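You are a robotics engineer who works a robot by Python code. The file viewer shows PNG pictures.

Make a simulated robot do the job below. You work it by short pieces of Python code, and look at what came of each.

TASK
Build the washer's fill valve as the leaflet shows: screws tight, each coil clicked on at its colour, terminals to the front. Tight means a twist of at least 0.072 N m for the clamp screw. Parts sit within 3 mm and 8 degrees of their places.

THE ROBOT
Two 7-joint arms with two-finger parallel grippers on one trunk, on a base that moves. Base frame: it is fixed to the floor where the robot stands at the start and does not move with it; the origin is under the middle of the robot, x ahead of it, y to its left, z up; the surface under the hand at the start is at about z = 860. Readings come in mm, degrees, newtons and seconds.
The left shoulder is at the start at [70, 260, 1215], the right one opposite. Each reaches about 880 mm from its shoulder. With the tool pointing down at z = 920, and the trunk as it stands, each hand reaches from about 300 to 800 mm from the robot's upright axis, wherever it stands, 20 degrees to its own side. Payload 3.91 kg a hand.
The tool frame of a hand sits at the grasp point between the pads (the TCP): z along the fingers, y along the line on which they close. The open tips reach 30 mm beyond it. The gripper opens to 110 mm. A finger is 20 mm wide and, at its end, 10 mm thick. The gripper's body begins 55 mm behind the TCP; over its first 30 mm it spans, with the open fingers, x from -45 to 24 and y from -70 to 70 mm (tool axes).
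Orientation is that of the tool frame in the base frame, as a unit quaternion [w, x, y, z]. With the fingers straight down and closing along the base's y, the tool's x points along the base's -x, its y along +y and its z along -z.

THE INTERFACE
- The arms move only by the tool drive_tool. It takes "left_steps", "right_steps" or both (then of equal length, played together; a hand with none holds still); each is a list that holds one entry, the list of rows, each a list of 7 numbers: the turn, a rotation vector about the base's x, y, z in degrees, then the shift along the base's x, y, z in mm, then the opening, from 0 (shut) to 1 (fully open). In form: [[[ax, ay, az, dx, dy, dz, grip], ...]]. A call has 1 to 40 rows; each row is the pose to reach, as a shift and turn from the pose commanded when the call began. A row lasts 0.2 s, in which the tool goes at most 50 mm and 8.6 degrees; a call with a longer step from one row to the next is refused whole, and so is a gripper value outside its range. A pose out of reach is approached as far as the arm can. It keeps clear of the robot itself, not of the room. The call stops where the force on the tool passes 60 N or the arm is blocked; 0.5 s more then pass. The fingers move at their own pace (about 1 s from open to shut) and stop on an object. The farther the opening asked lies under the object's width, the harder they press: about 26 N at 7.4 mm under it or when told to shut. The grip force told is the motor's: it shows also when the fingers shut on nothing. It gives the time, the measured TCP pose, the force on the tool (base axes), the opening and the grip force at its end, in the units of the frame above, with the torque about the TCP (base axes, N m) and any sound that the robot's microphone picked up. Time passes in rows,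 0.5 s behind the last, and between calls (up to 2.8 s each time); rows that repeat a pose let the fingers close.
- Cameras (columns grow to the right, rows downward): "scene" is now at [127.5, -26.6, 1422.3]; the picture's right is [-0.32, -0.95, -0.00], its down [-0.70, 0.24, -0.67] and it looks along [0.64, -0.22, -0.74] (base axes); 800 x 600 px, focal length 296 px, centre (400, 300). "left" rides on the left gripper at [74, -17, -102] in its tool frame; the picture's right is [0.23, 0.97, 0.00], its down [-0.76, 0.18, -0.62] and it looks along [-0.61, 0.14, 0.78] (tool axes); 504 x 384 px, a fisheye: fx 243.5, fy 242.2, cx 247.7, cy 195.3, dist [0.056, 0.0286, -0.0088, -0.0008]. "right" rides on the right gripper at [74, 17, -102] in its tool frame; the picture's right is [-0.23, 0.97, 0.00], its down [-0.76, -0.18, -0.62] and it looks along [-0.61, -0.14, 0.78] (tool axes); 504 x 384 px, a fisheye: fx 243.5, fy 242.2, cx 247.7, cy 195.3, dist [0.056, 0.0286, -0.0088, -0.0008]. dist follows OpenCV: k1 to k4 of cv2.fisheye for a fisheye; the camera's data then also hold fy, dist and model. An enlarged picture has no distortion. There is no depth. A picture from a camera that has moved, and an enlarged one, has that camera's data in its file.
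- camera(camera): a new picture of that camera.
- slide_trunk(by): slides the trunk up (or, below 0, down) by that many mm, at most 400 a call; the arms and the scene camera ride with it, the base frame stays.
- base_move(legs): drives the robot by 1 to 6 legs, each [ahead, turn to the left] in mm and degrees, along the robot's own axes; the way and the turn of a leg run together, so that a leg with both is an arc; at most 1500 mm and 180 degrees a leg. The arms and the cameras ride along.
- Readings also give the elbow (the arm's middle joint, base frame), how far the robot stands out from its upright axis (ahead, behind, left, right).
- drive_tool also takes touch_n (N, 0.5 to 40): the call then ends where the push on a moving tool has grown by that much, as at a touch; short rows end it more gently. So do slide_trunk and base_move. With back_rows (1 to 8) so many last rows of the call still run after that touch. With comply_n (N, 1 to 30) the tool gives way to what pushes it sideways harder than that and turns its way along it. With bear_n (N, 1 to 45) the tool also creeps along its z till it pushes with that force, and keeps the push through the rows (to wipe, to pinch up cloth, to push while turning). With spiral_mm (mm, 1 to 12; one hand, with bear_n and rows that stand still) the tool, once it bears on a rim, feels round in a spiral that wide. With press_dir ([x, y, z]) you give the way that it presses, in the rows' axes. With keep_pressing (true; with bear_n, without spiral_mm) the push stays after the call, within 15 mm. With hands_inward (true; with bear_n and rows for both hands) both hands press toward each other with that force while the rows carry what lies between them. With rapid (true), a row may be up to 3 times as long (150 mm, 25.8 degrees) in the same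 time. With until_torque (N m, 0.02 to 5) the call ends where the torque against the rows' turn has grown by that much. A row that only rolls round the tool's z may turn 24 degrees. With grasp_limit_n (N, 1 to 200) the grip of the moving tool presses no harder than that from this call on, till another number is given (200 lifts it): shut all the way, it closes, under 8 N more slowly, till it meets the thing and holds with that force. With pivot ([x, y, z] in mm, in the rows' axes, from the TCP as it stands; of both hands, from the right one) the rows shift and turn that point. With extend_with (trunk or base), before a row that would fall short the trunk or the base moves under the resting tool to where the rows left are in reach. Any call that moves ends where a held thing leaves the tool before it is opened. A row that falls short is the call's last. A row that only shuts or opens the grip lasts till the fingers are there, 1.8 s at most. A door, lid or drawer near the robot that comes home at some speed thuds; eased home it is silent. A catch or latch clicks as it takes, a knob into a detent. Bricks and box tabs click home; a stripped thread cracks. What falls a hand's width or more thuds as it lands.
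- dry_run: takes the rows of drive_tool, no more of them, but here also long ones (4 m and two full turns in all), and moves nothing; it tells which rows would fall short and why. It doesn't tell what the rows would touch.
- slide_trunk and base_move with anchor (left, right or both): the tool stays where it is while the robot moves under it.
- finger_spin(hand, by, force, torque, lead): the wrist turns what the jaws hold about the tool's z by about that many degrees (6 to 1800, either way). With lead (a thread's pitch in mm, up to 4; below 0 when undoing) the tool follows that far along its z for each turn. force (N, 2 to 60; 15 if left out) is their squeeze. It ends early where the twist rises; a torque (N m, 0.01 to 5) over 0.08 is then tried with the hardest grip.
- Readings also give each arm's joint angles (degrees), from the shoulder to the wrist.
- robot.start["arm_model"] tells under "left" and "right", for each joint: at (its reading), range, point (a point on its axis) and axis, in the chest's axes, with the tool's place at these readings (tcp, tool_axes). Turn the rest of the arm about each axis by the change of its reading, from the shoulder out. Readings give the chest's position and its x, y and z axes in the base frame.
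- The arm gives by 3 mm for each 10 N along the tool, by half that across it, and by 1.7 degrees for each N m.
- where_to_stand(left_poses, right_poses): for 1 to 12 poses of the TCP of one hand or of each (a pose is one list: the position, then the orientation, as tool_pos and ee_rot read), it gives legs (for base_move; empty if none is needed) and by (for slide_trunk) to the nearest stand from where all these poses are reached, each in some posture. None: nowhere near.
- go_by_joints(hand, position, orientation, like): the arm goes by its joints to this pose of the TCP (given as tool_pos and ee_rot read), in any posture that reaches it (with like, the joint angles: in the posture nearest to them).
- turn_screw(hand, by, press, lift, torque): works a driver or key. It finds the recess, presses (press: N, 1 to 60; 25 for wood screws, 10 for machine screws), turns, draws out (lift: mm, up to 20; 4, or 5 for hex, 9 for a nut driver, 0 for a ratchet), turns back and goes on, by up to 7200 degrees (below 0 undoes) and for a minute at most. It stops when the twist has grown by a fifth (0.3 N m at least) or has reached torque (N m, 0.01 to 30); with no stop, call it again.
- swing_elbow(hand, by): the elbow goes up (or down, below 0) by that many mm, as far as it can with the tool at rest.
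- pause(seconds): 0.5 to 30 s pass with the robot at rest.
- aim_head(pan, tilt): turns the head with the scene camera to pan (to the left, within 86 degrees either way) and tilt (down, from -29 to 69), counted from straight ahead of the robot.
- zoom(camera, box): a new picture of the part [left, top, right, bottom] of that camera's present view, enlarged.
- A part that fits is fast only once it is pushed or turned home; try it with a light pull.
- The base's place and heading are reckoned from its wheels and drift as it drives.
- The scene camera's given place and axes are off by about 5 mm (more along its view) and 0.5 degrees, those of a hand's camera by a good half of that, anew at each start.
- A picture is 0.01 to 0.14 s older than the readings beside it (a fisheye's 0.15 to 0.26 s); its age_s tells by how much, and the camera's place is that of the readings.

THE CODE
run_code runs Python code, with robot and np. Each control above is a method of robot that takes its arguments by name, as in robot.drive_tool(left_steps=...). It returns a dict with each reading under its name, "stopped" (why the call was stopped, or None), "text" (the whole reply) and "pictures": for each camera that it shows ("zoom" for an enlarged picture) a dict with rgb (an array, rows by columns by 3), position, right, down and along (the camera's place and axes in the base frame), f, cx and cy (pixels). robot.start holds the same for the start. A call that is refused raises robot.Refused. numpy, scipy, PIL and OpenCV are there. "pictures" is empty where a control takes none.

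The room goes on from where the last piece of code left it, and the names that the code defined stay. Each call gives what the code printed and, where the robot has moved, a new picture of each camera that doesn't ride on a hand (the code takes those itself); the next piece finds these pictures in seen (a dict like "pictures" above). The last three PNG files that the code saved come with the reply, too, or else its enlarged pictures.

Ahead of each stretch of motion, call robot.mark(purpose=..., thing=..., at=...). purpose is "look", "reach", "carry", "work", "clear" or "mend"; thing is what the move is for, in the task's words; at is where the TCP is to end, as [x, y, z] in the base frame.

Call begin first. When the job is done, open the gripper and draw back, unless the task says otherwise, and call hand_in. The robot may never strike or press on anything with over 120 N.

Request:
begin()

```text
The code runs in /workdir/runs/start0.
time: 0.0
left_tool_pos: [456.7, 28.7, 1217.1]
left_ee_rot: [0.0, 0.001, 1.0, -0.001]
left_force: [-0.4, 0.6, 0.5]
left_ft_torque: [0.0, -0.01, -0.06]
left_opening: 110.2
left_grip_force: 0.0
left_joint angles: [144.4, 1.5, -118.2, 97.1, -55.9, 50.9, -172.5]
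left_elbow: [301.4, 244.0, 1513.2]
right_tool_pos: [482.8, -410.3, 1182.4]
right_ee_rot: [0.0, 0.0, 1.0, 0.0]
right_force: [-0.2, -0.3, 1.1]
right_ft_torque: [0.01, 0.02, -0.03]
right_opening: 110.0
right_grip_force: 0.1
right_joint angles: [-25.5, 145.8, 23.1, 102.8, -60.6, 43.2, 139.2]
right_elbow: [234.0, -461.9, 1490.9]
trunk travel left (down, up): [-725.0, 215.0]
robot x, y, heading: [-0.9, -2.0, -0.1]
stands out: [536.0, 284.0, 329.0, 544.0]
chest position: [-0.9, -0.1, 1214.4]
chest axes: [[1.0, 0.0, -0.0002], [0.0, 1.0, 0.0002], [0.0002, -0.0002, 1.0]]
head pan, tilt: [-18.8, 47.5]
at 0 s; pictures: scene
```

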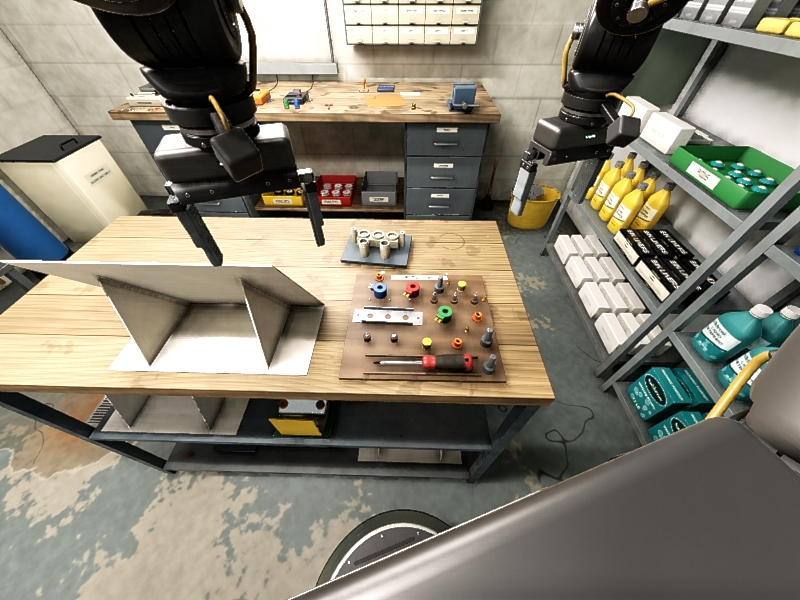

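```python
print(robot.start.keys())
for k,v in robot.start.items():
    if k not in('pictures','text'): print(k, v)
from PIL import Image
def zs(cam, box, name):
    r=robot.zoom(camera=cam, box=box)
    p=r['pictures']['zoom']
    Image.fromarray(p['rgb']).save(name)
    return p
z1=zs('scene',[330,260,520,400],'z1.png')
z2=zs('scene',[330,210,430,285],'z2.png')
z3=zs('scene',[0,230,340,400],'z3.png')
print({k:v for k,v in z1.items() if k!='rgb'}, z1['rgb'].shape)
```

```text
dict_keys(['stopped', 'text', 'time', 'left_tool_pos', 'left_ee_rot', 'left_force', 'left_ft_torque', 'left_opening', 'left_grip_force', 'left_joint angles', 'left_elbow', 'right_tool_pos', 'right_ee_rot', 'right_force', 'right_ft_torque', 'right_opening', 'right_grip_force', 'right_joint angles', 'right_elbow', 'trunk travel left (down, up)', 'robot x, y, heading', 'stands out', 'chest position', 'chest axes', 'head pan, tilt', 'pictures', 'arm_model'])
stopped None
time 0.0
left_tool_pos [456.7, 28.7, 1217.1]
left_ee_rot [0.0, 0.001, 1.0, -0.001]
left_force [-0.4, 0.6, 0.5]
left_ft_torque [0.0, -0.01, -0.06]
left_opening 110.2
left_grip_force 0.0
left_joint angles [144.4, 1.5, -118.2, 97.1, -55.9, 50.9, -172.5]
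left_elbow [301.4, 244.0, 1513.2]
right_tool_pos [482.8, -410.3, 1182.4]
right_ee_rot [0.0, 0.0, 1.0, 0.0]
right_force [-0.2, -0.3, 1.1]
right_ft_torque [0.01, 0.02, -0.03]
right_opening 110.0
right_grip_force 0.1
right_joint angles [-25.5, 145.8, 23.1, 102.8, -60.6, 43.2, 139.2]
right_elbow [234.0, -461.9, 1490.9]
trunk travel left (down, up) [-725.0, 215.0]
robot x, y, heading [-0.9, -2.0, -0.1]
stands out [536.0, 284.0, 329.0, 544.0]
chest position [-0.9, -0.1, 1214.4]
chest axes [[1.0, 0.0, -0.0002], [0.0, 1.0, 0.0002], [0.0002, -0.0002, 1.0]]
head pan, tilt [-18.8, 47.5]
arm_model {'left': {'at': [144.43, 1.51, -118.17, 97.1, -55.91, 50.86, -172.46], 'range': [[-66.0, 170.0], [-23.0, 147.0], [-147.0, 147.0], [2.0, 144.0], [-84.0, 84.0], [-115.0, 115.0], [-172.0, 172.0]], 'point': [[69.8, 188.0, 0.1], [69.8, 260.4, 0.0], [135.8, 263.4, 92.3], [302.2, 243.1, 299.8], [396.4, 36.8, 241.7], [456.0, 28.9, 192.7], [456.0, 28.9, 137.7]], 'axis': [[0.0, -1.0, 0.0002], [-0.8134, 0.0001, 0.5816], [-0.5814, -0.0265, -0.8132], [0.7099, 0.4718, -0.523], [-0.6261, 0.0826, -0.7754], [0.1307, 0.9914, 0.0001], [0.0003, -0.0001, 1.0]], 'slides': [False, False, False, False, False, False, False], 'tcp': [456.0, 28.9, 2.7], 'tool_axes': [[-1.0, -0.0006, 0.0003], [-0.0006, 1.0, 0.0001], [-0.0003, 0.0001, -1.0]]}, 'right': {'at': [-25.49, 145.77, 23.08, 102.84, -60.6, 43.16, 139.24], 'range': [[-66.0, 170.0], [-23.0, 147.0], [-147.0, 147.0], [2.0, 144.0], [-84.0, 84.0], [-115.0, 115.0], [-172.0, 172.0]], 'point': [[69.8, -187.6, 0.1], [69.8, -259.9, 0.1], [110.2, -323.8, 84.9], [233.1, -462.7, 276.5], [441.3, -375.2, 214.7], [481.5, -409.8, 158.2], [481.5, -409.8, 103.2]], 'axis': [[0.0, -1.0, 0.0002], [-0.9028, 0.0001, 0.4301], [0.3556, -0.5624, 0.7465], [-0.1312, 0.7607, 0.6357], [0.5523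, -0.4764, 0.6841], [0.6528, 0.7575, 0.0005], [0.0004, 0.0003, -1.0]], 'slides': [False, False, False, False, False, False, False], 'tcp': [481.5, -409.7, -31.8], 'tool_axes': [[-1.0, -0.0001, -0.0004], [-0.0001, 1.0, 0.0003], [0.0004, 0.0003, -1.0]]}}
{'position': array([ 127.5,  -26.6, 1422.3]), 'right': array([-3.226e-01, -9.466e-01, -1.000e-04]), 'down': array([-0.6985,  0.2381, -0.6749]), 'along': array([ 0.6388, -0.2176, -0.7379]), 'f': 1247.3, 'cx': 294.7, 'cy': 173.7, 'age_s': 0.045} (600, 800, 3)
at 0 s; pictures: z1.png, z2.png, z3.png
```

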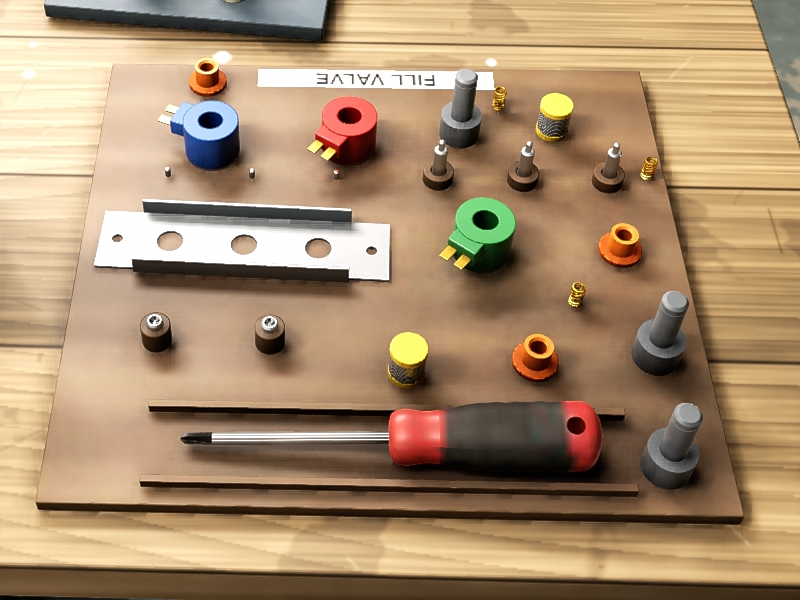

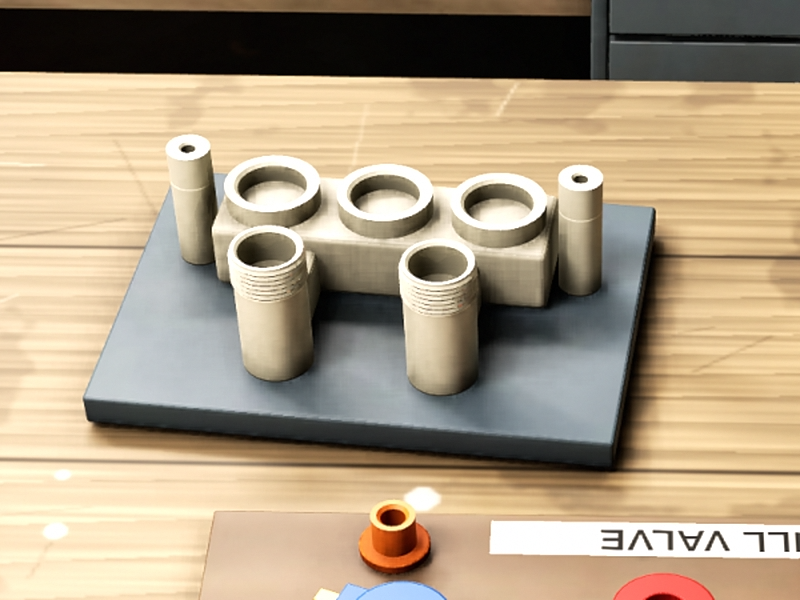

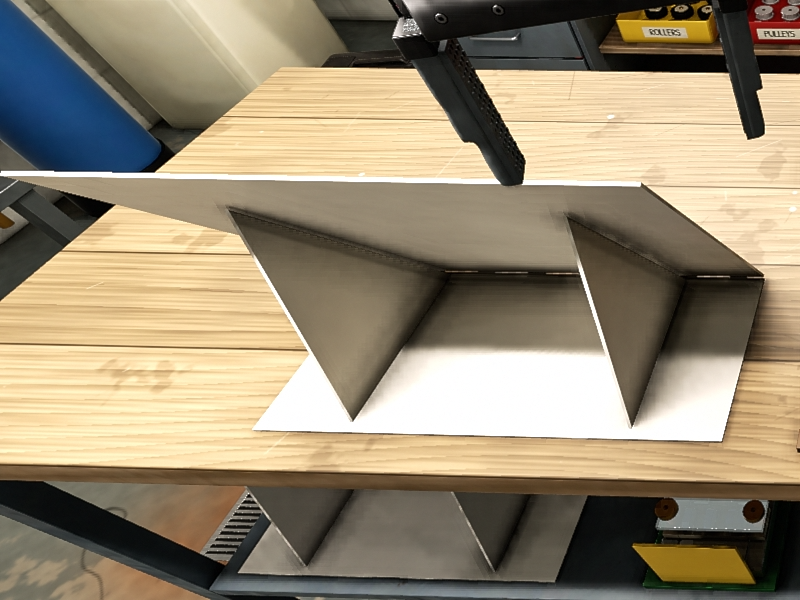

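```python
def cs(cam,name):
    r=robot.camera(camera=cam)
    p=r['pictures'][cam]
    Image.fromarray(p['rgb']).save(name)
    return p
L0=cs('left','l0.png'); R0=cs('right','r0.png')
S0=robot.start['pictures']['scene']
for p in (L0,R0,S0): print({k:v for k,v in p.items() if k!='rgb'})
```

```text
{'position': array([ 382. ,   10.8, 1320. ]), 'right': array([-2.289e-01,  9.734e-01, -6.000e-04]), 'down': array([0.7617, 0.1795, 0.6226]), 'along': array([ 0.6061,  0.142 , -0.7826]), 'f': 243.5, 'cx': 247.7, 'cy': 195.3, 'fy': 242.2, 'dist': array([ 0.056 ,  0.0286, -0.0088, -0.0008]), 'model': 'fisheye', 'age_s': 0.21}
{'position': array([ 408.2, -392.9, 1285.6]), 'right': array([ 0.227 ,  0.9739, -0.001 ]), 'down': array([ 0.7622, -0.177 ,  0.6228]), 'along': array([ 0.6063, -0.1422, -0.7824]), 'f': 243.5, 'cx': 247.7, 'cy': 195.3, 'fy': 242.2, 'dist': array([ 0.056 ,  0.0286, -0.0088, -0.0008]), 'model': 'fisheye', 'age_s': 0.213}
{'position': array([ 127.5,  -26.6, 1422.3]), 'right': array([-3.226e-01, -9.466e-01, -1.000e-04]), 'down': array([-0.6985,  0.2381, -0.6749]), 'along': array([ 0.6388, -0.2176, -0.7379]), 'f': 296.2, 'cx': 400.0, 'cy': 300.0, 'age_s': 0.045}
at 0 s; pictures: l0.png, r0.png
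```

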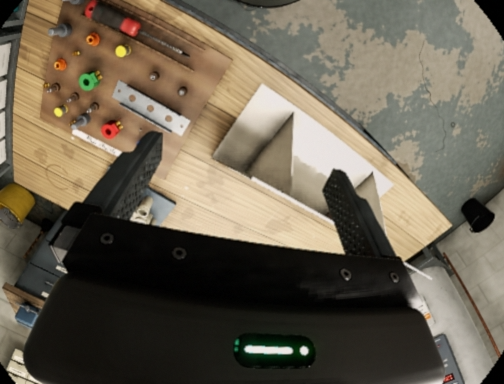

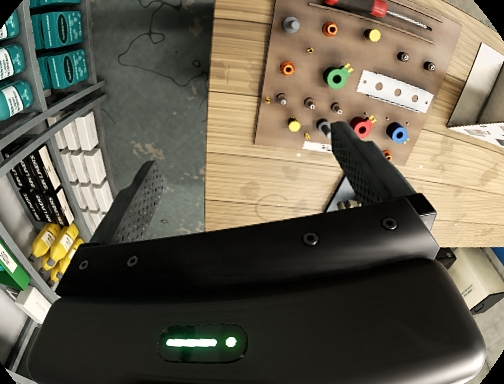

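```python
import cv2
from scipy.spatial.transform import Rotation as Rot
np.set_printoptions(precision=2,suppress=True,linewidth=150)
def ray(p,u,v):
    if p.get('model')=='fisheye':
        K=np.array([[p['f'],0,p['cx']],[0,p['fy'],p['cy']],[0,0,1.]])
        x,y=cv2.fisheye.undistortPoints(np.array([[[u,v]]],float),K,np.array(p['dist'],float))[0,0]
    else:
        x=(u-p['cx'])/p['f']; y=(v-p['cy'])/p.get('fy',p['f'])
    d=x*np.array(p['right'])+y*np.array(p['down'])+np.array(p['along'])
    return d/np.linalg.norm(d)
def bp(p,u,v,z):
    d=ray(p,u,v); o=np.array(p['position'],float)
    return o+d*(z-o[2])/d[2]
def proj(p,X):
    X=np.atleast_2d(np.array(X,float))-np.array(p['position'])
    c=np.stack([X@p['right'],X@p['down'],X@p['along']],1)
    if p.get('model')=='fisheye':
        r=np.hypot(c[:,0],c[:,1]); th=np.arctan2(r,c[:,2]); k=p['dist']
        td=th*(1+k[0]*th**2+k[1]*th**4+k[2]*th**6+k[3]*th**8)
        return np.stack([p['f']*td*c[:,0]/r+p['cx'],p['fy']*td*c[:,1]/r+p['cy']],1)
    return np.stack([p['f']*c[:,0]/c[:,2]+p['cx'],p.get('fy',p['f'])*c[:,1]/c[:,2]+p['cy']],1)
def tri(obs):
    A=np.zeros((3,3));b=np.zeros(3);ds=[]
    for p,u,v in obs:
        d=ray(p,u,v);o=np.array(p['position']);M=np.eye(3)-np.outer(d,d);A+=M;b+=M@o;ds.append((M,o))
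    X=np.linalg.solve(A,b)
    return X,[float(np.linalg.norm(M@(X-o))) for M,o in ds]
for n,(u,v) in dict(nearL=(0,390),nearR=(555,399),farR=(497,221),farL=(120,217),leafFL=(108,370),leafFR=(307,375),leafBR=(324,306)).items():
    print(n,bp(S0,u,v,860))
for n,(u,v) in dict(a=(37,503),b=(743,515),c=(639,71),d=(113,64)).items(): print('tray',n,bp(z1,u,v,866))
for n,(u,v) in dict(a=(84,398),b=(612,443),c=(655,208)).items(): print('fix',n,bp(z2,u,v,870))
za=zs('right',[250,0,460,170],'z1.png')
zb=zs('left',[20,0,240,170],'z2.png')
zc=zs('left',[200,70,420,240],'z3.png')
```

```text
nearL [641.72 649.16 860.  ]
nearR [ 265.53 -396.23  860.  ]
farR [ 852.59 -622.33  860.  ]
farL [1295.26  599.05  860.  ]
leafFL [623.66 457.08 860.  ]
leafFR [476.    59.96 860.  ]
leafBR [656.79  -4.08 860.  ]
tray a [443.91  -1.8  866.  ]
tray b [ 327.52 -323.66  866.  ]
tray c [ 622.58 -433.01  866.  ]
tray d [ 740.12 -109.12  866.  ]
fix a [809.99 -77.73 870.  ]
fix b [ 725.35 -249.69  870.  ]
fix c [ 852.06 -312.95  870.  ]
at 0 s; pictures: z1.png, z2.png, z3.png
```

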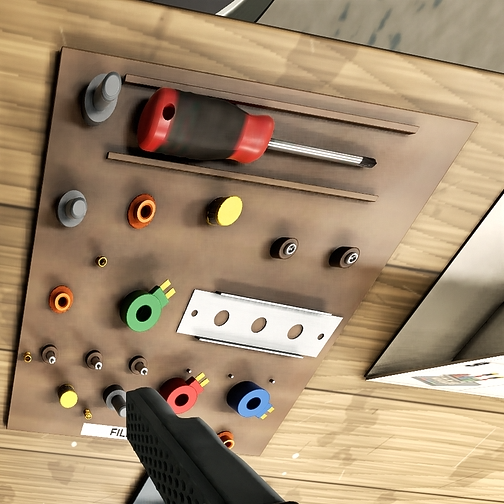

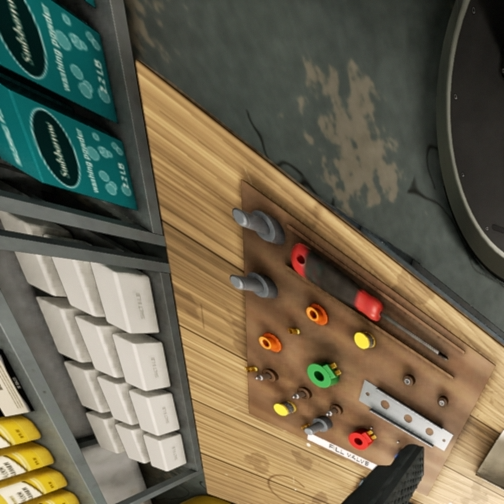

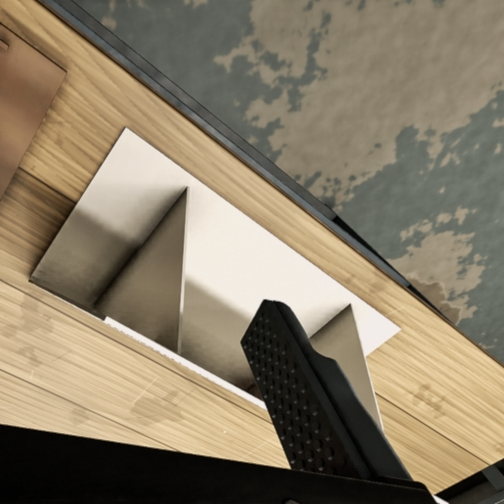

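```python
nv=np.array([0.941,-0.339,0]); nv/=np.linalg.norm(nv); lv=np.array([-nv[1],nv[0],0])
def nl(X): return np.array([X@nv,X@lv,X[2]])
def xy(n,l,z): return n*nv+l*lv+np.array([0,0,z])
print('leg',nl(bp(S0,470,482,0)))
print('backbench',nl(bp(S0,497,118,880)), nl(bp(S0,110,118,880)))
print('shelf',nl(bp(S0,605,392,0)),nl(bp(S0,545,255,0)))
z4=zs('scene',[250,380,560,600],'z1.png')
# leaflet top right corner
o=np.array(S0['position']); 
for nm,(u,v),lval in (('topR',(642,184),217),('topL',(0,172),640)):
    d=ray(z3,u,v); t=(lval-o@lv)/(d@lv); print(nm,nl(o+t*d))
for n,(u,v) in dict(a=(254,430),b=(722,441),c=(764,278)).items(): print(n,nl(bp(z3,u,v,862)))
qd=[0,0,1,0]
for side in ('left_poses','right_poses'):
    r=robot.where_to_stand(**{side:[list(xy(865,100,930))+qd,list(xy(440,-150,900))+qd,list(xy(720,-150,900))+qd,list(xy(540,100,900))+qd]})
    print(side,r['text'])
r=robot.where_to_stand(left_poses=[list(xy(865,100,930))+qd,list(xy(440,-150,900))+qd],right_poses=[list(xy(865,100,930))+qd,list(xy(440,-150,900))+qd]);print(r['text'])
```

```text
leg [ 407.18 -268.52    0.  ]
backbench [2031.13 -498.27  880.  ] [1993.9  1694.21  880.  ]
shelf [  815.74 -1008.78     0.  ] [ 1909.2  -1046.76     0.  ]
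topR [ 467.17  217.   1125.89]
topL [ 470.71  640.   1126.83]
a [430.17 638.87 862.  ]
b [426.61 217.39 862.  ]
c [618.74 216.53 862.  ]
left_poses legs: [[75.0, 0.0], [0.0, -60.0]]
by: 0.0
right_poses legs: [[0.0, 45.0], [212.1, 0.0], [0.0, -15.0]]
by: 100.0
legs: None
by: None
at 0 s; pictures: scene, z1.png
```

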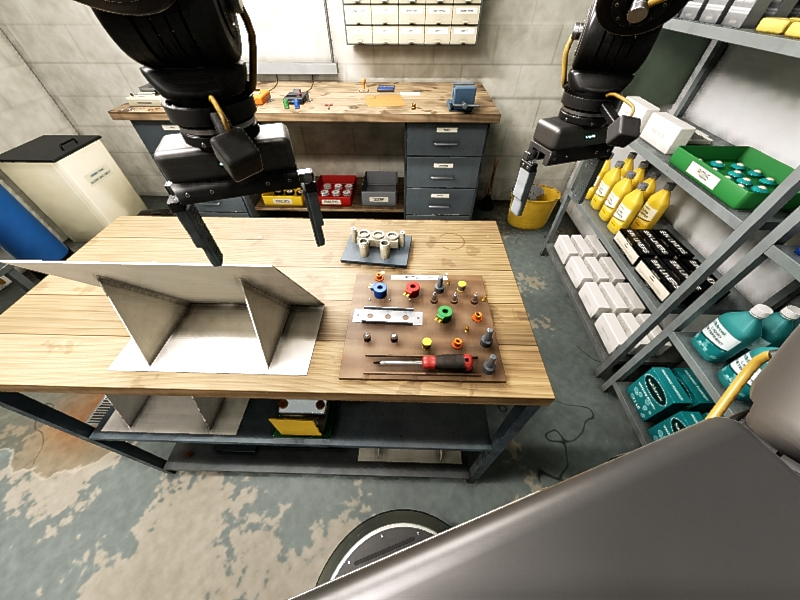

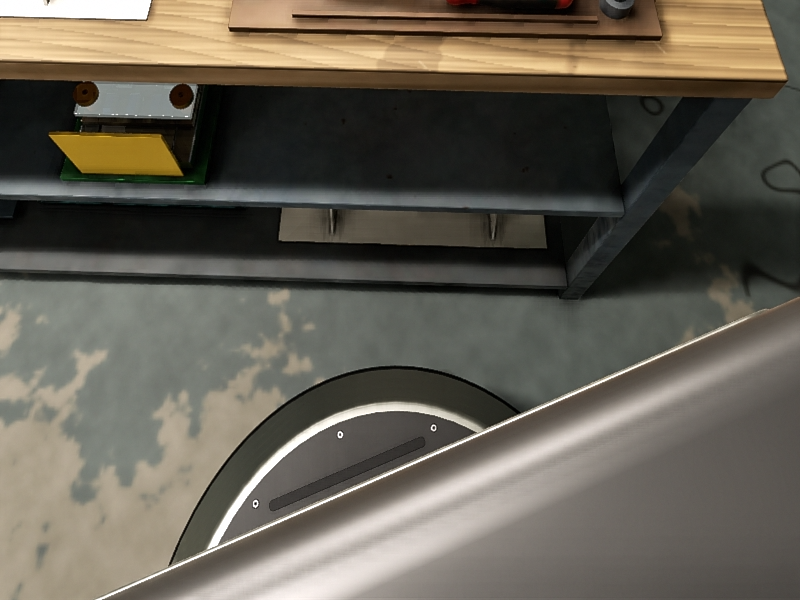

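```python
from scipy.optimize import least_squares
AM=robot.start['arm_model']
def fk(side,q,full=False):
    m=AM[side]; R=np.eye(3); t=np.zeros(3); pts=[]
    for i in range(7):
        a=np.array(m['axis'][i]); a=a/np.linalg.norm(a); p=np.array(m['point'][i])
        pts.append(R@p+t)
        Ri=Rot.from_rotvec(a*np.radians(q[i]-m['at'][i])).as_matrix()
        t=R@(p-Ri@p)+t; R=R@Ri
    P=R@np.array(m['tcp'])+t; Rt=R@np.array(m['tool_axes']).T
    return (P,Rt,np.array(pts)) if full else (P,Rt)
def Rz(a): return Rot.from_euler('z',a,degrees=True).as_matrix()
RD=np.diag([-1.,1,-1])
def Rdown(yaw): return Rz(yaw)@RD   # yaw in base frame
def ik(side,P,R,q0,stand,w=0.02,margin=3):
    # stand: x,y,heading,chest z
    Rc=Rz(stand[2]); Pc=Rc.T@(np.array(P)-np.array([stand[0],stand[1],stand[3]])); Rt=Rc.T@R
    rg=np.array(AM[side]['range']); lo=rg[:,0]+margin; hi=rg[:,1]-margin
    q0=np.clip(q0,lo+.1,hi-.1)
    def f(q):
        p,r=fk(side,q); return np.r_[p-Pc,200*Rot.from_matrix(r@Rt.T).as_rotvec(),w*(q-q0)]
    s=least_squares(f,q0,bounds=(lo,hi),max_nfev=60)
    return s.x,np.linalg.norm(s.fun[:6])
BH=np.degrees(np.arctan2(nv[1],nv[0])); print(BH)
qL=np.array(AM['left']['at']); qR=np.array(AM['right']['at'])
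for hd,zc_ in ((-50,1215),(-60,1215),(-60,1280)):
    c=xy(95,-30,0); st=(c[0],c[1],hd,zc_)
    print('stand',st)
    for nm,P in dict(valve=xy(865,100,930),valveR=xy(865,20,1060),near=xy(460,-160,900),farR=xy(700,-160,900),scr=xy(520,90,900),scrH=xy(520,90,1060)).items():
        out=[]
        for yaw in (-110,-65,-20,25,70,160):
            q,e=ik('left',P,Rdown(yaw),np.r_[qL[:6],0],st); out.append((yaw,round(e,1),int(q[6])))
        print(nm,out,q.round())
```

```text
-19.811811885501665
stand (np.float64(79.20908057454602), np.float64(-60.42285622622518), -50, 1215)
valve [(-110, np.float64(0.0), 55), (-65, np.float64(0.0), 95), (-20, np.float64(106.8), -168), (25, np.float64(0.0), -165), (70, np.float64(0.0), -120), (160, np.float64(0.0), -30)] [ 108.   38. -144.   66.  -55.   29.  -30.]
valveR [(-110, np.float64(0.0), 54), (-65, np.float64(0.0), 93), (-20, np.float64(92.9), -168), (25, np.float64(0.1), -166), (70, np.float64(0.0), -121), (160, np.float64(0.0), -31)] [ 118.   27. -144.   58.  -67.   42.  -32.]
near [(-110, np.float64(0.0), 144), (-65, np.float64(37.2), 168), (-20, np.float64(0.0), -123), (25, np.float64(0.0), -79), (70, np.float64(0.0), -34), (160, np.float64(0.0), 55)] [ 109.    0. -128.  123.  -48.   -2.   55.]
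farR [(-110, np.float64(0.0), 95), (-65, np.float64(0.0), 138), (-20, np.float64(0.0), -163), (25, np.float64(0.0), -118), (70, np.float64(0.0), -73), (160, np.float64(0.0), 12)] [ 106.   13. -137.   85.  -48.   19.   12.]
scr [(-110, np.float64(19.2), 113), (-65, np.float64(19.2), 158), (-20, np.float64(19.3), -156), (25, np.float64(19.2), -111), (70, np.float64(19.2), -66), (160, np.float64(19.2), 23)] [ 113.   44. -144.  141.  -52.  -13.   23.]
scrH [(-110, np.float64(39.3), 113), (-65, np.float64(39.3), 158), (-20, np.float64(39.3), -156), (25, np.float64(39.3), -111), (70, np.float64(39.3), -66), (160, np.float64(39.2), 23)] [ 147.   44. -144.  141.  -55.   25.   24.]
stand (np.float64(79.20908057454602), np.float64(-60.42285622622518), -60, 1215)
valve [(-110, np.float64(0.0), 57), (-65, np.float64(198.8), -168), (-20, np.float64(109.0), -168), (25, np.float64(0.0), -167), (70, np.float64(0.0), -122), (160, np.float64(0.0), -32)] [ 115.   57. -144.   76.  -61.   21.  -32.]
valveR [(-110, np.float64(0.0), 59), (-65, np.float64(196.7), -168), (-20, np.float64(94.6), -168), (25, np.float64(0.0), -164), (70, np.float64(0.0), -119), (160, np.float64(0.0), -29)] [ 126.   45. -144.   72.  -72.   32.  -30.]
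near [(-110, np.float64(0.0), 152), (-65, np.float64(0.0), -162), (-20, np.float64(0.0), -117), (25, np.float64(0.0), -72), (70, np.float64(0.0), -27), (160, np.float64(0.0), 62)] [ 110.    8. -132.  132.  -47.   -8.   63.]
farR [(-110, np.float64(0.0), 102), (-65, np.float64(96.7), -168), (-20, np.float64(0.0), -161), (25, np.float64(0.0), -116), (70, np.float64(0.0), -71), (160, np.float64(0.0), 16)] [ 110.   27. -140.   97.  -48.   13.   17.]
scr [(-110, np.float64(45.1), 106), (-65, np.float64(86.2), -168), (-20, np.float64(45.1), -163), (25, np.float64(45.1), -118), (70, np.float64(45.1), -73), (160, np.float64(45.1), 16)] [ 113.   64. -144.  141.  -59.   -9.   17.]
scrH [(-110, np.float64(69.2), 108), (-65, np.float64(118.2), -168), (-20, np.float64(69.3), -161), (25, np.float64(69.3), -116), (70, np.float64(69.2), -71), (160, np.float64(69.2), 18)] [ 153.   64. -144.  141.  -73.   33.   18.]
stand (np.float64(79.20908057454602), np.float64(-60.42285622622518), -60, 1280)
valve [(-110, np.float64(0.0), 57), (-65, np.float64(199.7), -168), (-20, np.float64(108.9), -168), (25, np.float64(0.0), -165), (70, np.float64(0.0), -120), (160, np.float64(0.0), -30)] [ 105.   56. -144.   73.  -52.   19.  -30.]
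valveR [(-110, np.float64(0.0), 62), (-65, np.float64(191.4), -168), (-20, np.float64(90.2), -168), (25, np.float64(0.0), -160), (70, np.float64(0.0), -115), (160, np.float64(0.0), -25)] [ 120.   47. -144.   74.  -64.   27.  -26.]
near [(-110, np.float64(0.0), 148), (-65, np.float64(0.0), -165), (-20, np.float64(0.0), -121), (25, np.float64(0.0), -76), (70, np.float64(0.0), -31), (160, np.float64(0.0), 58)] [ 100.    8. -135.  126.  -47.  -15.   58.]
farR [(-110, np.float64(0.0), 99), (-65, np.float64(101.2), -168), (-20, np.float64(0.0), -163), (25, np.float64(0.0), -118), (70, np.float64(0.0), -73), (160, np.float64(0.0), 14)] [ 101.   26. -141.   92.  -44.    9.   15.]
scr [(-110, np.float64(15.4), 107), (-65, np.float64(58.9), -168), (-20, np.float64(15.5), -162), (25, np.float64(15.5), -117), (70, np.float64(15.4), -72), (160, np.float64(15.4), 17)] [  98.   61. -144.  141.  -52.  -29.   17.]
scrH [(-110, np.float64(68.1), 107), (-65, np.float64(112.8), -168), (-20, np.float64(68.1), -162), (25, np.float64(68.1), -117), (70, np.float64(68.1), -72), (160, np.float64(68.1), 17)] [ 137.   66. -144.  141.  -69.   17.   17.]
at 0 s; pictures: none, as the robot has not moved
```

```python
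parts0={'diaA':(207,70,875),'blue':(211,121,890),'red':(349,116,890),'green':(485,219,890),'tubeA':(460,128,872),'sprA':(500,98,872),'filtA':(556,104,885),'plA':(438,174,875),'plB':(523,175,875),'plC':(608,176,875),'sprB':(649,167,872),'diaB':(620,248,868),'sprC':(577,295,872),'tubeB':(658,350,872),'tubeC':(670,460,872),'diaC':(535,362,868),'filtB':(408,346,885),'scrA':(155,321,885),'scrB':(269,323,885),'plate':(244,244,868),'drvTip':(182,439,878),'drvEnd':(601,436,878)}
for k,(u,v,z) in parts0.items(): print(k,nl(bp(z1,u,v,z)).round())
for k,(u,v,z) in dict(c1=(272,178,900),c2=(385,188,900),c3=(499,196,900),p1=(188,148,920),p2=(580,178,920),i1=(266,246,915),i2=(440,261,915)).items(): print(k,nl(bp(z2,u,v,z)).round())
tg=[xy(865,20,915),xy(865,180,915),xy(865,20,1090),xy(865,180,1090),xy(450,-150,900),xy(710,-150,900),xy(520,90,900),xy(520,90,990),xy(520,20,990),xy(600,60,990)]
def wristdist(st,P):
    sh=Rz(st[2])@np.array([70,260,0])+np.array([st[0],st[1],st[3]]); return np.linalg.norm(P+np.array([0,0,190])-sh)
res=[]
for hd in (-35,-40,-45,-50,-55):
  for l0 in (-90,-60,-30,0,30):
    for zc_ in (1215,1300):
        c=xy(90,l0,0); st=(c[0],c[1],hd,zc_)
        d=[wristdist(st,P) for P in tg]; res.append((hd,l0,zc_,round(min(d)),round(max(d))))
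for r in res: print(r)
for e in (2,20,30,40,60,120,130,140,144):
    q=qL.copy(); q[3]=e; P,R,pts=fk('left',q,True); print(e,np.linalg.norm(pts[5]-pts[1]).round())
```

```text
diaA [719.  85. 875.]
blue [658.  78. 890.]
red [663.  -5. 890.]
green [583. -80. 890.]
tubeA [672. -75. 872.]
sprA [ 699. -102.  872.]
filtA [ 681. -133.  885.]
plA [631. -58. 875.]
plB [ 631. -109.  875.]
plC [ 631. -159.  875.]
sprB [ 641. -186.  872.]
diaB [ 582. -160.  868.]
sprC [ 545. -130.  872.]
tubeB [ 509. -168.  872.]
tubeC [ 444. -162.  872.]
diaC [ 503. -102.  868.]
filtB [500. -34. 885.]
scrA [514.  99. 885.]
scrB [514.  38. 885.]
plate [581.  55. 868.]
drvTip [448.  80. 878.]
drvEnd [ 453. -128.  878.]
c1 [882. 140. 900.]
c2 [876.  97. 900.]
c3 [872.  54. 900.]
p1 [872. 168. 920.]
p2 [855.  24. 920.]
i1 [819. 135. 915.]
i2 [811.  72. 915.]
(-35, -90, 1215, 301, 660)
(-35, -90, 1300, 322, 680)
(-35, -60, 1215, 308, 666)
(-35, -60, 1300, 328, 686)
(-35, -30, 1215, 317, 674)
(-35, -30, 1300, 337, 693)
(-35, 0, 1215, 329, 683)
(-35, 0, 1300, 348, 701)
(-35, 30, 1215, 343, 693)
(-35, 30, 1300, 362, 711)
(-40, -90, 1215, 280, 639)
(-40, -90, 1300, 302, 659)
(-40, -60, 1215, 285, 645)
(-40, -60, 1300, 308, 664)
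(-40, -30, 1215, 294, 652)
(-40, -30, 1300, 316, 671)
(-40, 0, 1215, 306, 660)
(-40, 0, 1300, 327, 680)
(-40, 30, 1215, 320, 670)
(-40, 30, 1300, 340, 689)
(-45, -90, 1215, 260, 618)
(-45, -90, 1300, 284, 639)
(-45, -60, 1215, 264, 624)
(-45, -60, 1300, 288, 644)
(-45, -30, 1215, 272, 630)
(-45, -30, 1300, 295, 651)
(-45, 0, 1215, 283, 639)
(-45, 0, 1300, 305, 659)
(-45, 30, 1215, 297, 648)
(-45, 30, 1300, 318, 668)
(-50, -90, 1215, 241, 599)
(-50, -90, 1300, 267, 621)
(-50, -60, 1215, 245, 604)
(-50, -60, 1300, 270, 625)
(-50, -30, 1215, 251, 610)
(-50, -30, 1300, 276, 631)
(-50, 0, 1215, 261, 618)
(-50, 0, 1300, 285, 638)
(-50, 30, 1215, 274, 627)
(-50, 30, 1300, 297, 647)
(-55, -90, 1215, 226, 587)
(-55, -90, 1300, 253, 608)
(-55, -60, 1215, 227, 586)
(-55, -60, 1300, 254, 608)
(-55, -30, 1215, 232, 591)
(-55, -30, 1300, 259, 613)
(-55, 0, 1215, 240, 598)
(-55, 0, 1300, 266, 619)
(-55, 30, 1215, 252, 607)
(-55, 30, 1300, 277, 628)
2 658.0
20 658.0
30 651.0
40 640.0
60 603.0
120 396.0
130 351.0
140 305.0
144 286.0
at 0 s; pictures: none, as the robot has not moved
```

```python
A={}
A['valve']=zs('scene',[335,215,425,282],'a_valve.png')
A['tl']=zs('scene',[345,265,435,332],'z1.png')
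A['tr']=zs('scene',[410,265,500,332],'z2.png')
A['bl']=zs('scene',[340,320,430,387],'a_bl.png')
A['br']=zs('scene',[415,318,505,385],'z3.png')
A['R']=za; A['L']=zb
```

```text
at 0 s; pictures: z2.png, a_bl.png, z3.png
```

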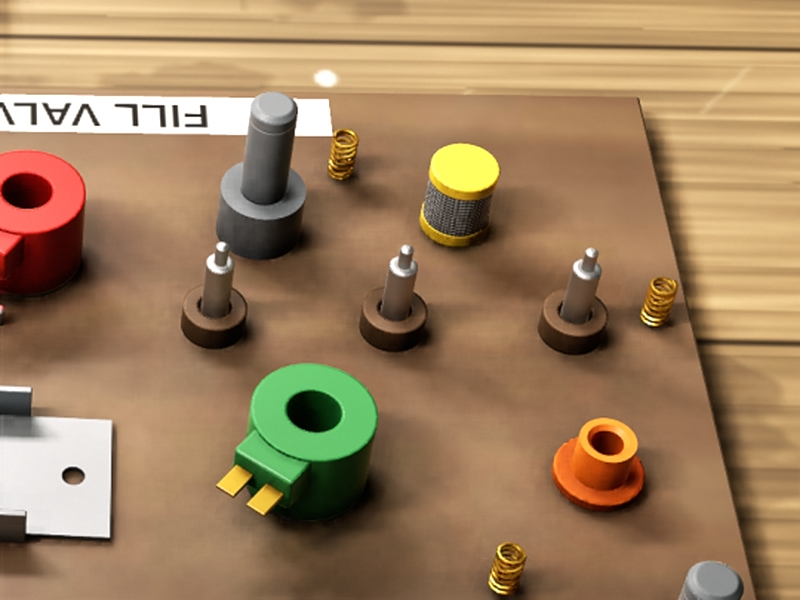

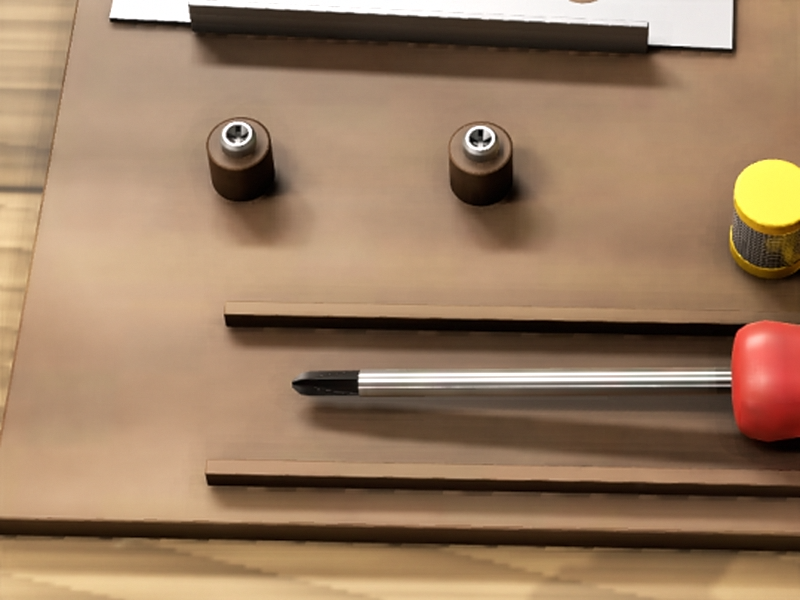

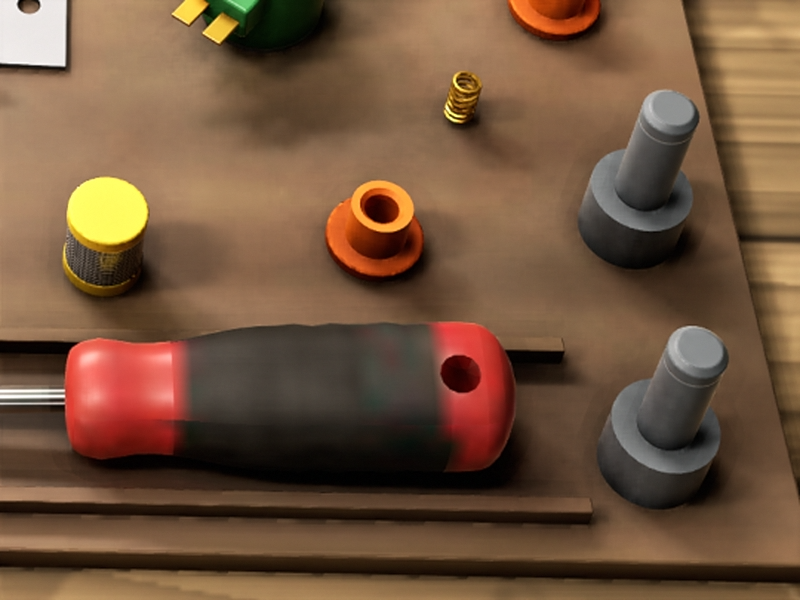

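View /workdir/runs/start0/z1.png

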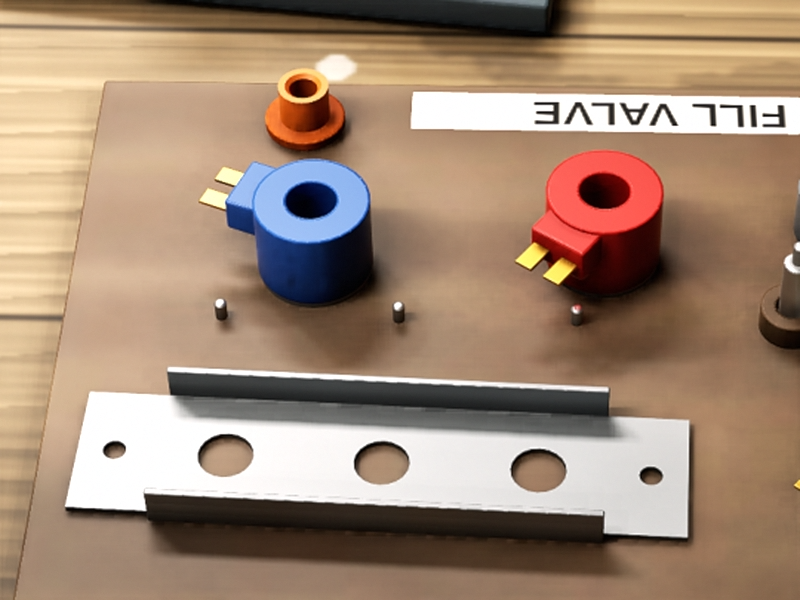

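View /workdir/runs/start0/a_valve.png

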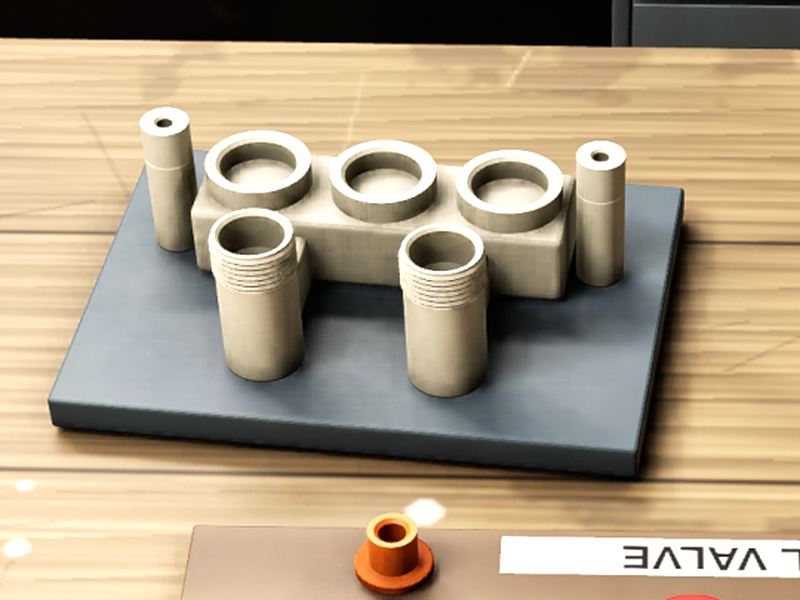

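```python
robot.mark(purpose="reach", thing="fill valve and its parts (working stand at the bench)", at=[430,-335,1217])
r=robot.base_move(legs=[[96,-45]])
print(r['text'])
r=robot.aim_head(pan=25,tilt=48)
print(r['text'])
```

```text
time: 2.8
left_tool_pos: [444.9, -320.2, 1218.1]
left_ee_rot: [0.0, 0.359, 0.933, 0.001]
left_force: [-0.6, 0.7, 0.2]
left_ft_torque: [0.07, -0.01, 0.03]
left_opening: 110.2
left_grip_force: 0.1
left_joint angles: [144.4, 1.5, -118.2, 97.0, -55.9, 50.9, -172.5]
left_elbow: [475.9, -56.6, 1515.8]
right_tool_pos: [169.5, -664.0, 1182.6]
right_ee_rot: [0.001, 0.36, 0.933, 0.001]
right_force: [-0.7, -0.7, -1.6]
right_ft_torque: [-0.01, -0.02, 0.02]
right_opening: 110.0
right_grip_force: 0.1
right_joint angles: [-25.5, 145.8, 23.0, 102.7, -60.6, 43.2, 139.1]
right_elbow: [-49.2, -537.3, 1491.8]
trunk travel left (down, up): [-725.0, 215.0]
robot x, y, heading: [86.3, -34.2, -42.0]
stands out: [536.0, 284.0, 329.0, 545.0]
chest position: [87.1, -35.6, 1214.1]
chest axes: [[0.7422, -0.6702, -0.0003], [0.6702, 0.7422, 0.0007], [-0.0003, -0.0008, 1.0]]
head pan, tilt: [-18.8, 47.5]
time: 4.3
left_tool_pos: [446.3, -319.3, 1217.2]
left_ee_rot: [0.0, 0.359, 0.933, 0.0]
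left_force: [0.2, 0.0, 0.1]
left_ft_torque: [0.02, 0.01, 0.0]
left_opening: 110.2
left_grip_force: 0.1
left_joint angles: [144.4, 1.5, -118.2, 97.0, -55.9, 50.9, -172.5]
left_elbow: [475.9, -56.6, 1515.8]
right_tool_pos: [169.9, -661.8, 1182.5]
right_ee_rot: [0.0, 0.36, 0.933, 0.0]
right_force: [0.4, 0.6, 0.2]
right_ft_torque: [0.0, -0.02, 0.01]
right_opening: 110.0
right_grip_force: 0.0
right_joint angles: [-25.5, 145.8, 23.0, 102.7, -60.6, 43.2, 139.1]
right_elbow: [-49.2, -537.3, 1491.8]
trunk travel left (down, up): [-725.0, 215.0]
robot x, y, heading: [86.3, -34.2, -42.0]
stands out: [536.0, 284.0, 329.0, 544.0]
chest position: [87.0, -35.0, 1214.8]
chest axes: [[0.7423, -0.67, -0.0002], [0.67, 0.7423, 0.0001], [0.0, -0.0002, 1.0]]
head pan, tilt: [24.9, 48.0]
at 4 s; pictures: scene
```

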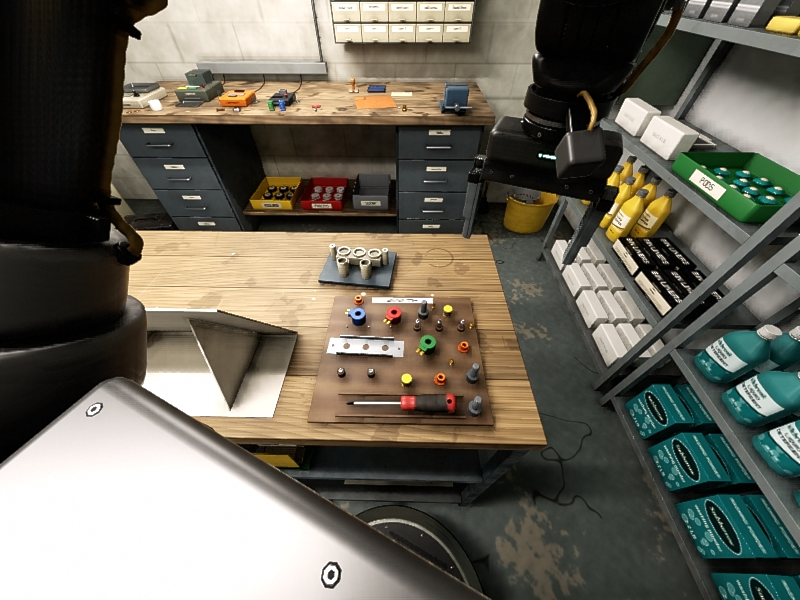

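```python
last=r
S1=seen['scene']; print({k:v for k,v in S1.items() if k!='rgb'})
B={}
B['valve']=zs('scene',[310,232,410,307],'b_valve.png')
B['tl']=zs('scene',[318,288,418,363],'b_tl.png')
B['tr']=zs('scene',[395,288,495,363],'b_tr.png')
B['bl']=zs('scene',[305,352,405,427],'b_bl.png')
B['br']=zs('scene',[395,352,495,427],'b_br.png')
B['all']=zs('scene',[295,280,505,437],'z1.png')
B['leaf']=zs('scene',[120,290,320,440],'z2.png')
L1=cs('left','z3.png')
```

```text
{'position': array([ 202.3,  -92.5, 1421.6]), 'right': array([-0.3 , -0.96, -0.  ]), 'down': array([-0.71,  0.22, -0.67]), 'along': array([ 0.64, -0.2 , -0.74]), 'f': 296.2, 'cx': 400.0, 'cy': 300.0, 'age_s': 0.019}
at 4 s; pictures: z1.png, z2.png, z3.png
```

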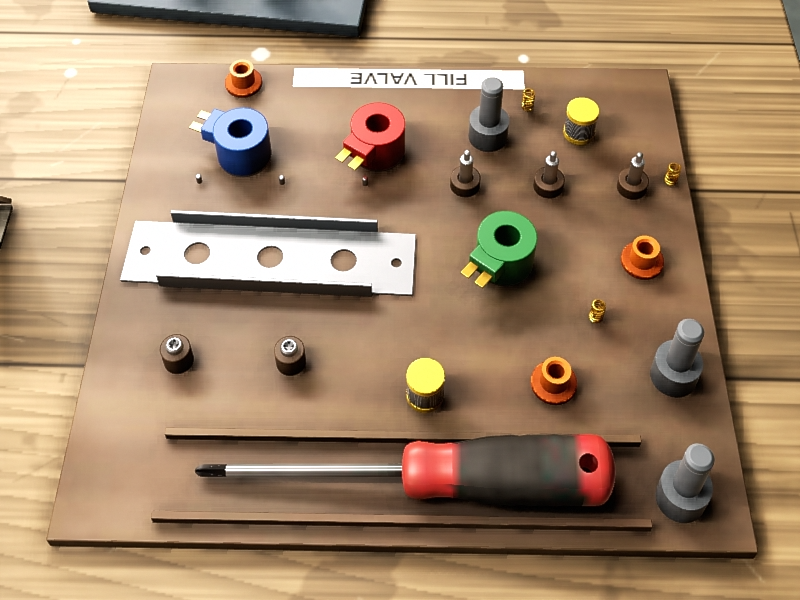

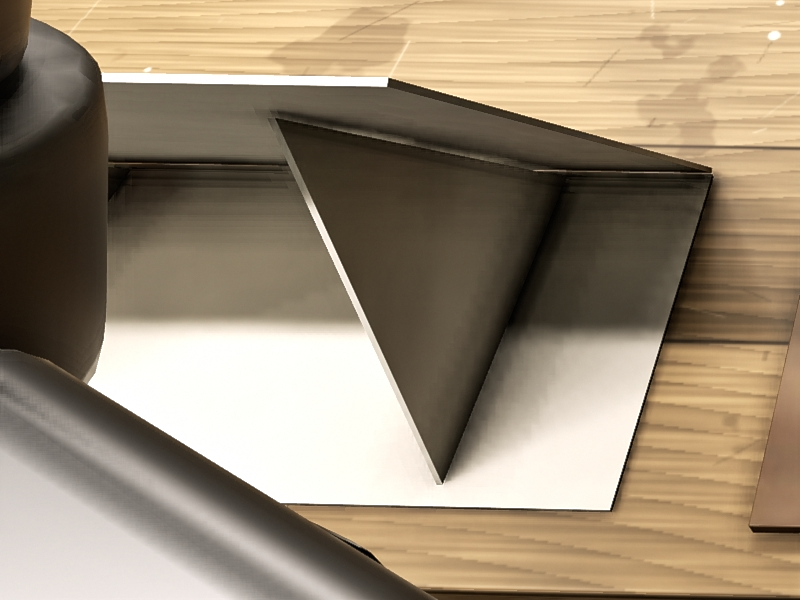

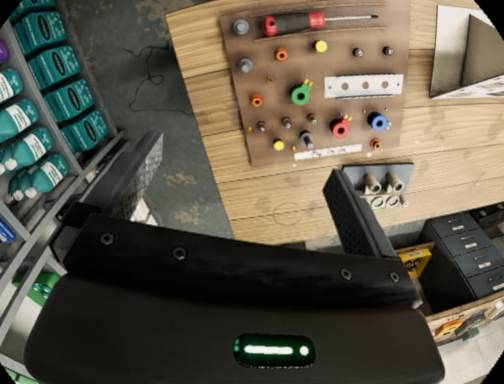

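```python
def q2R(q): return Rot.from_quat([q[1],q[2],q[3],q[0]]).as_matrix()
def R2q(R):
    x=Rot.from_matrix(R).as_quat(); return [x[3],x[0],x[1],x[2]]
def pose(side='left',r=None):
    r=r or last; return np.array(r[side+'_tool_pos'],float),q2R(r[side+'_ee_rot'])
def yaw_of(R): return np.degrees(np.arctan2(-R[1,0],-R[0,0]))
def tilt_of(R): return np.degrees(np.array([R[0,2],R[1,2]]))
B['L_tray']=zs('left',[210,0,420,170],'z1.png')
B['L_valve']=zs('left',[335,150,425,220],'z2.png')
B['L_pose']=pose()
def show(r,side='left'):
    P,R=pose(side,r)
    print('t',r['time'],'stopped',r['stopped'],'| P',P,'nl',nl(P).round(1),'yaw %.1f'%yaw_of(R),'tilt',tilt_of(R).round(2),'| F',r[side+'_force'],'T',r[side+'_ft_torque'],'open',r[side+'_opening'],'gf',r[side+'_grip_force'])
    print('   q',r[side+'_joint angles'],'elbow',nl(np.array(r[side+'_elbow'])).round(),'chest z',r['chest position'][2])
    known=('time','left_','right_','trunk travel','robot x','stands out','chest','head pan')
    ex=[l for l in r['text'].split('\n') if not l.startswith(known)]
    if ex: print('   >>',' / '.join(ex))
def ease(n):
    t=np.arange(1,n+1)/n
    a=0.25
    s=np.where(t<a,t*t/(2*a*(1-a)),np.where(t>1-a,1-(1-t)**2/(2*a*(1-a)),(t-a/2)/(1-a)))
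    return s
def stand_of(r=None):
    r=r or last; c=r['chest position']; ax=r['chest axes'][0]
    return (c[0],c[1],np.degrees(np.arctan2(ax[1],ax[0])),c[2])
def simpath(side,poses,q=None,verbose=True):
    q=np.array(last[side+'_joint angles']) if q is None else q; st=stand_of()
    for i,(P,R) in enumerate(poses):
        q,e=ik(side,P,R,q,st,margin=-0.6)
        _,_,pts=fk(side,q,True); W=(Rz(st[2])@pts.T).T+np.array([st[0],st[1],st[3]])
        if verbose and (i%3==0 or i==len(poses)-1): print(i,nl(P).round(),'e %.1f'%e,q.round(),'elb',nl(W[3]).round())
    return q
def rows_from(poses,grips,P0,R0):
    return [[*np.degrees(Rot.from_matrix(R@R0.T).as_rotvec()).tolist(),*(P-P0).tolist(),float(g)] for (P,R),g in zip(poses,grips)]
P0,R0_=pose()
PT=xy(815,405,1100); n=30; s=ease(n)
y0=yaw_of(R0_)
poses=[(P0+(PT-P0)*si+np.array([0,0,30*np.sin(np.pi*si)]),Rdown(y0+(147-y0)*si)) for si in s]
simpath('left',poses)
rows=rows_from(poses,[1]*n,P0,R0_)
print(robot.dry_run(left_steps=[rows])['text'])
```

```text
0 [ 529. -147. 1217.] e 0.0 [ 144.    2. -118.   97.  -56.   51. -172.] elb [ 467.  109. 1514.]
3 [ 542. -123. 1216.] e 0.0 [ 144.    5. -119.  100.  -58.   49. -166.] elb [ 477.  131. 1514.]
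6 [ 570.  -69. 1213.] e 0.0 [ 144.   13. -120.  104.  -61.   47. -154.] elb [ 495.  179. 1509.]
9 [ 608.    5. 1208.] e 0.0 [ 145.   23. -124.  107.  -66.   44. -139.] elb [ 509.  240. 1498.]
12 [ 646.   79. 1198.] e 0.0 [ 145.   31. -130.  107.  -72.   42. -126.] elb [ 515.  295. 1480.]
15 [ 684.  153. 1183.] e 0.0 [ 145.   38. -136.  102.  -76.   38. -116.] elb [ 519.  339. 1458.]
18 [ 723.  226. 1163.] e 0.0 [ 144.   44. -141.   94.  -80.   35. -106.] elb [ 523.  372. 1432.]
21 [ 761.  300. 1139.] e 0.0 [ 141.   48. -146.   82.  -82.   33.  -97.] elb [ 532.  390. 1406.]
24 [ 794.  364. 1116.] e 0.0 [ 134.   49. -148.   65.  -83.   33.  -91.] elb [ 550.  390. 1377.]
27 [ 812.  398. 1103.] e 0.0 [ 128.   49. -148.   52.  -84.   35.  -90.] elb [ 567.  379. 1356.]
29 [ 815.  405. 1100.] e 0.4 [ 127.   48. -148.   49.  -85.   36.  -90.] elb [ 571.  376. 1352.]
left hand would fall short: row 26, 29, 30 (row 26: joint 3, 5, 7 at its end (1 is at the shoulder); short by 15.0 mm and 273.0 degrees; another posture of the arm reaches the last pose; with extend_with the robot looks for a place from which the rows are in reach)
at 4 s; pictures: scene, z1.png, z2.png
```

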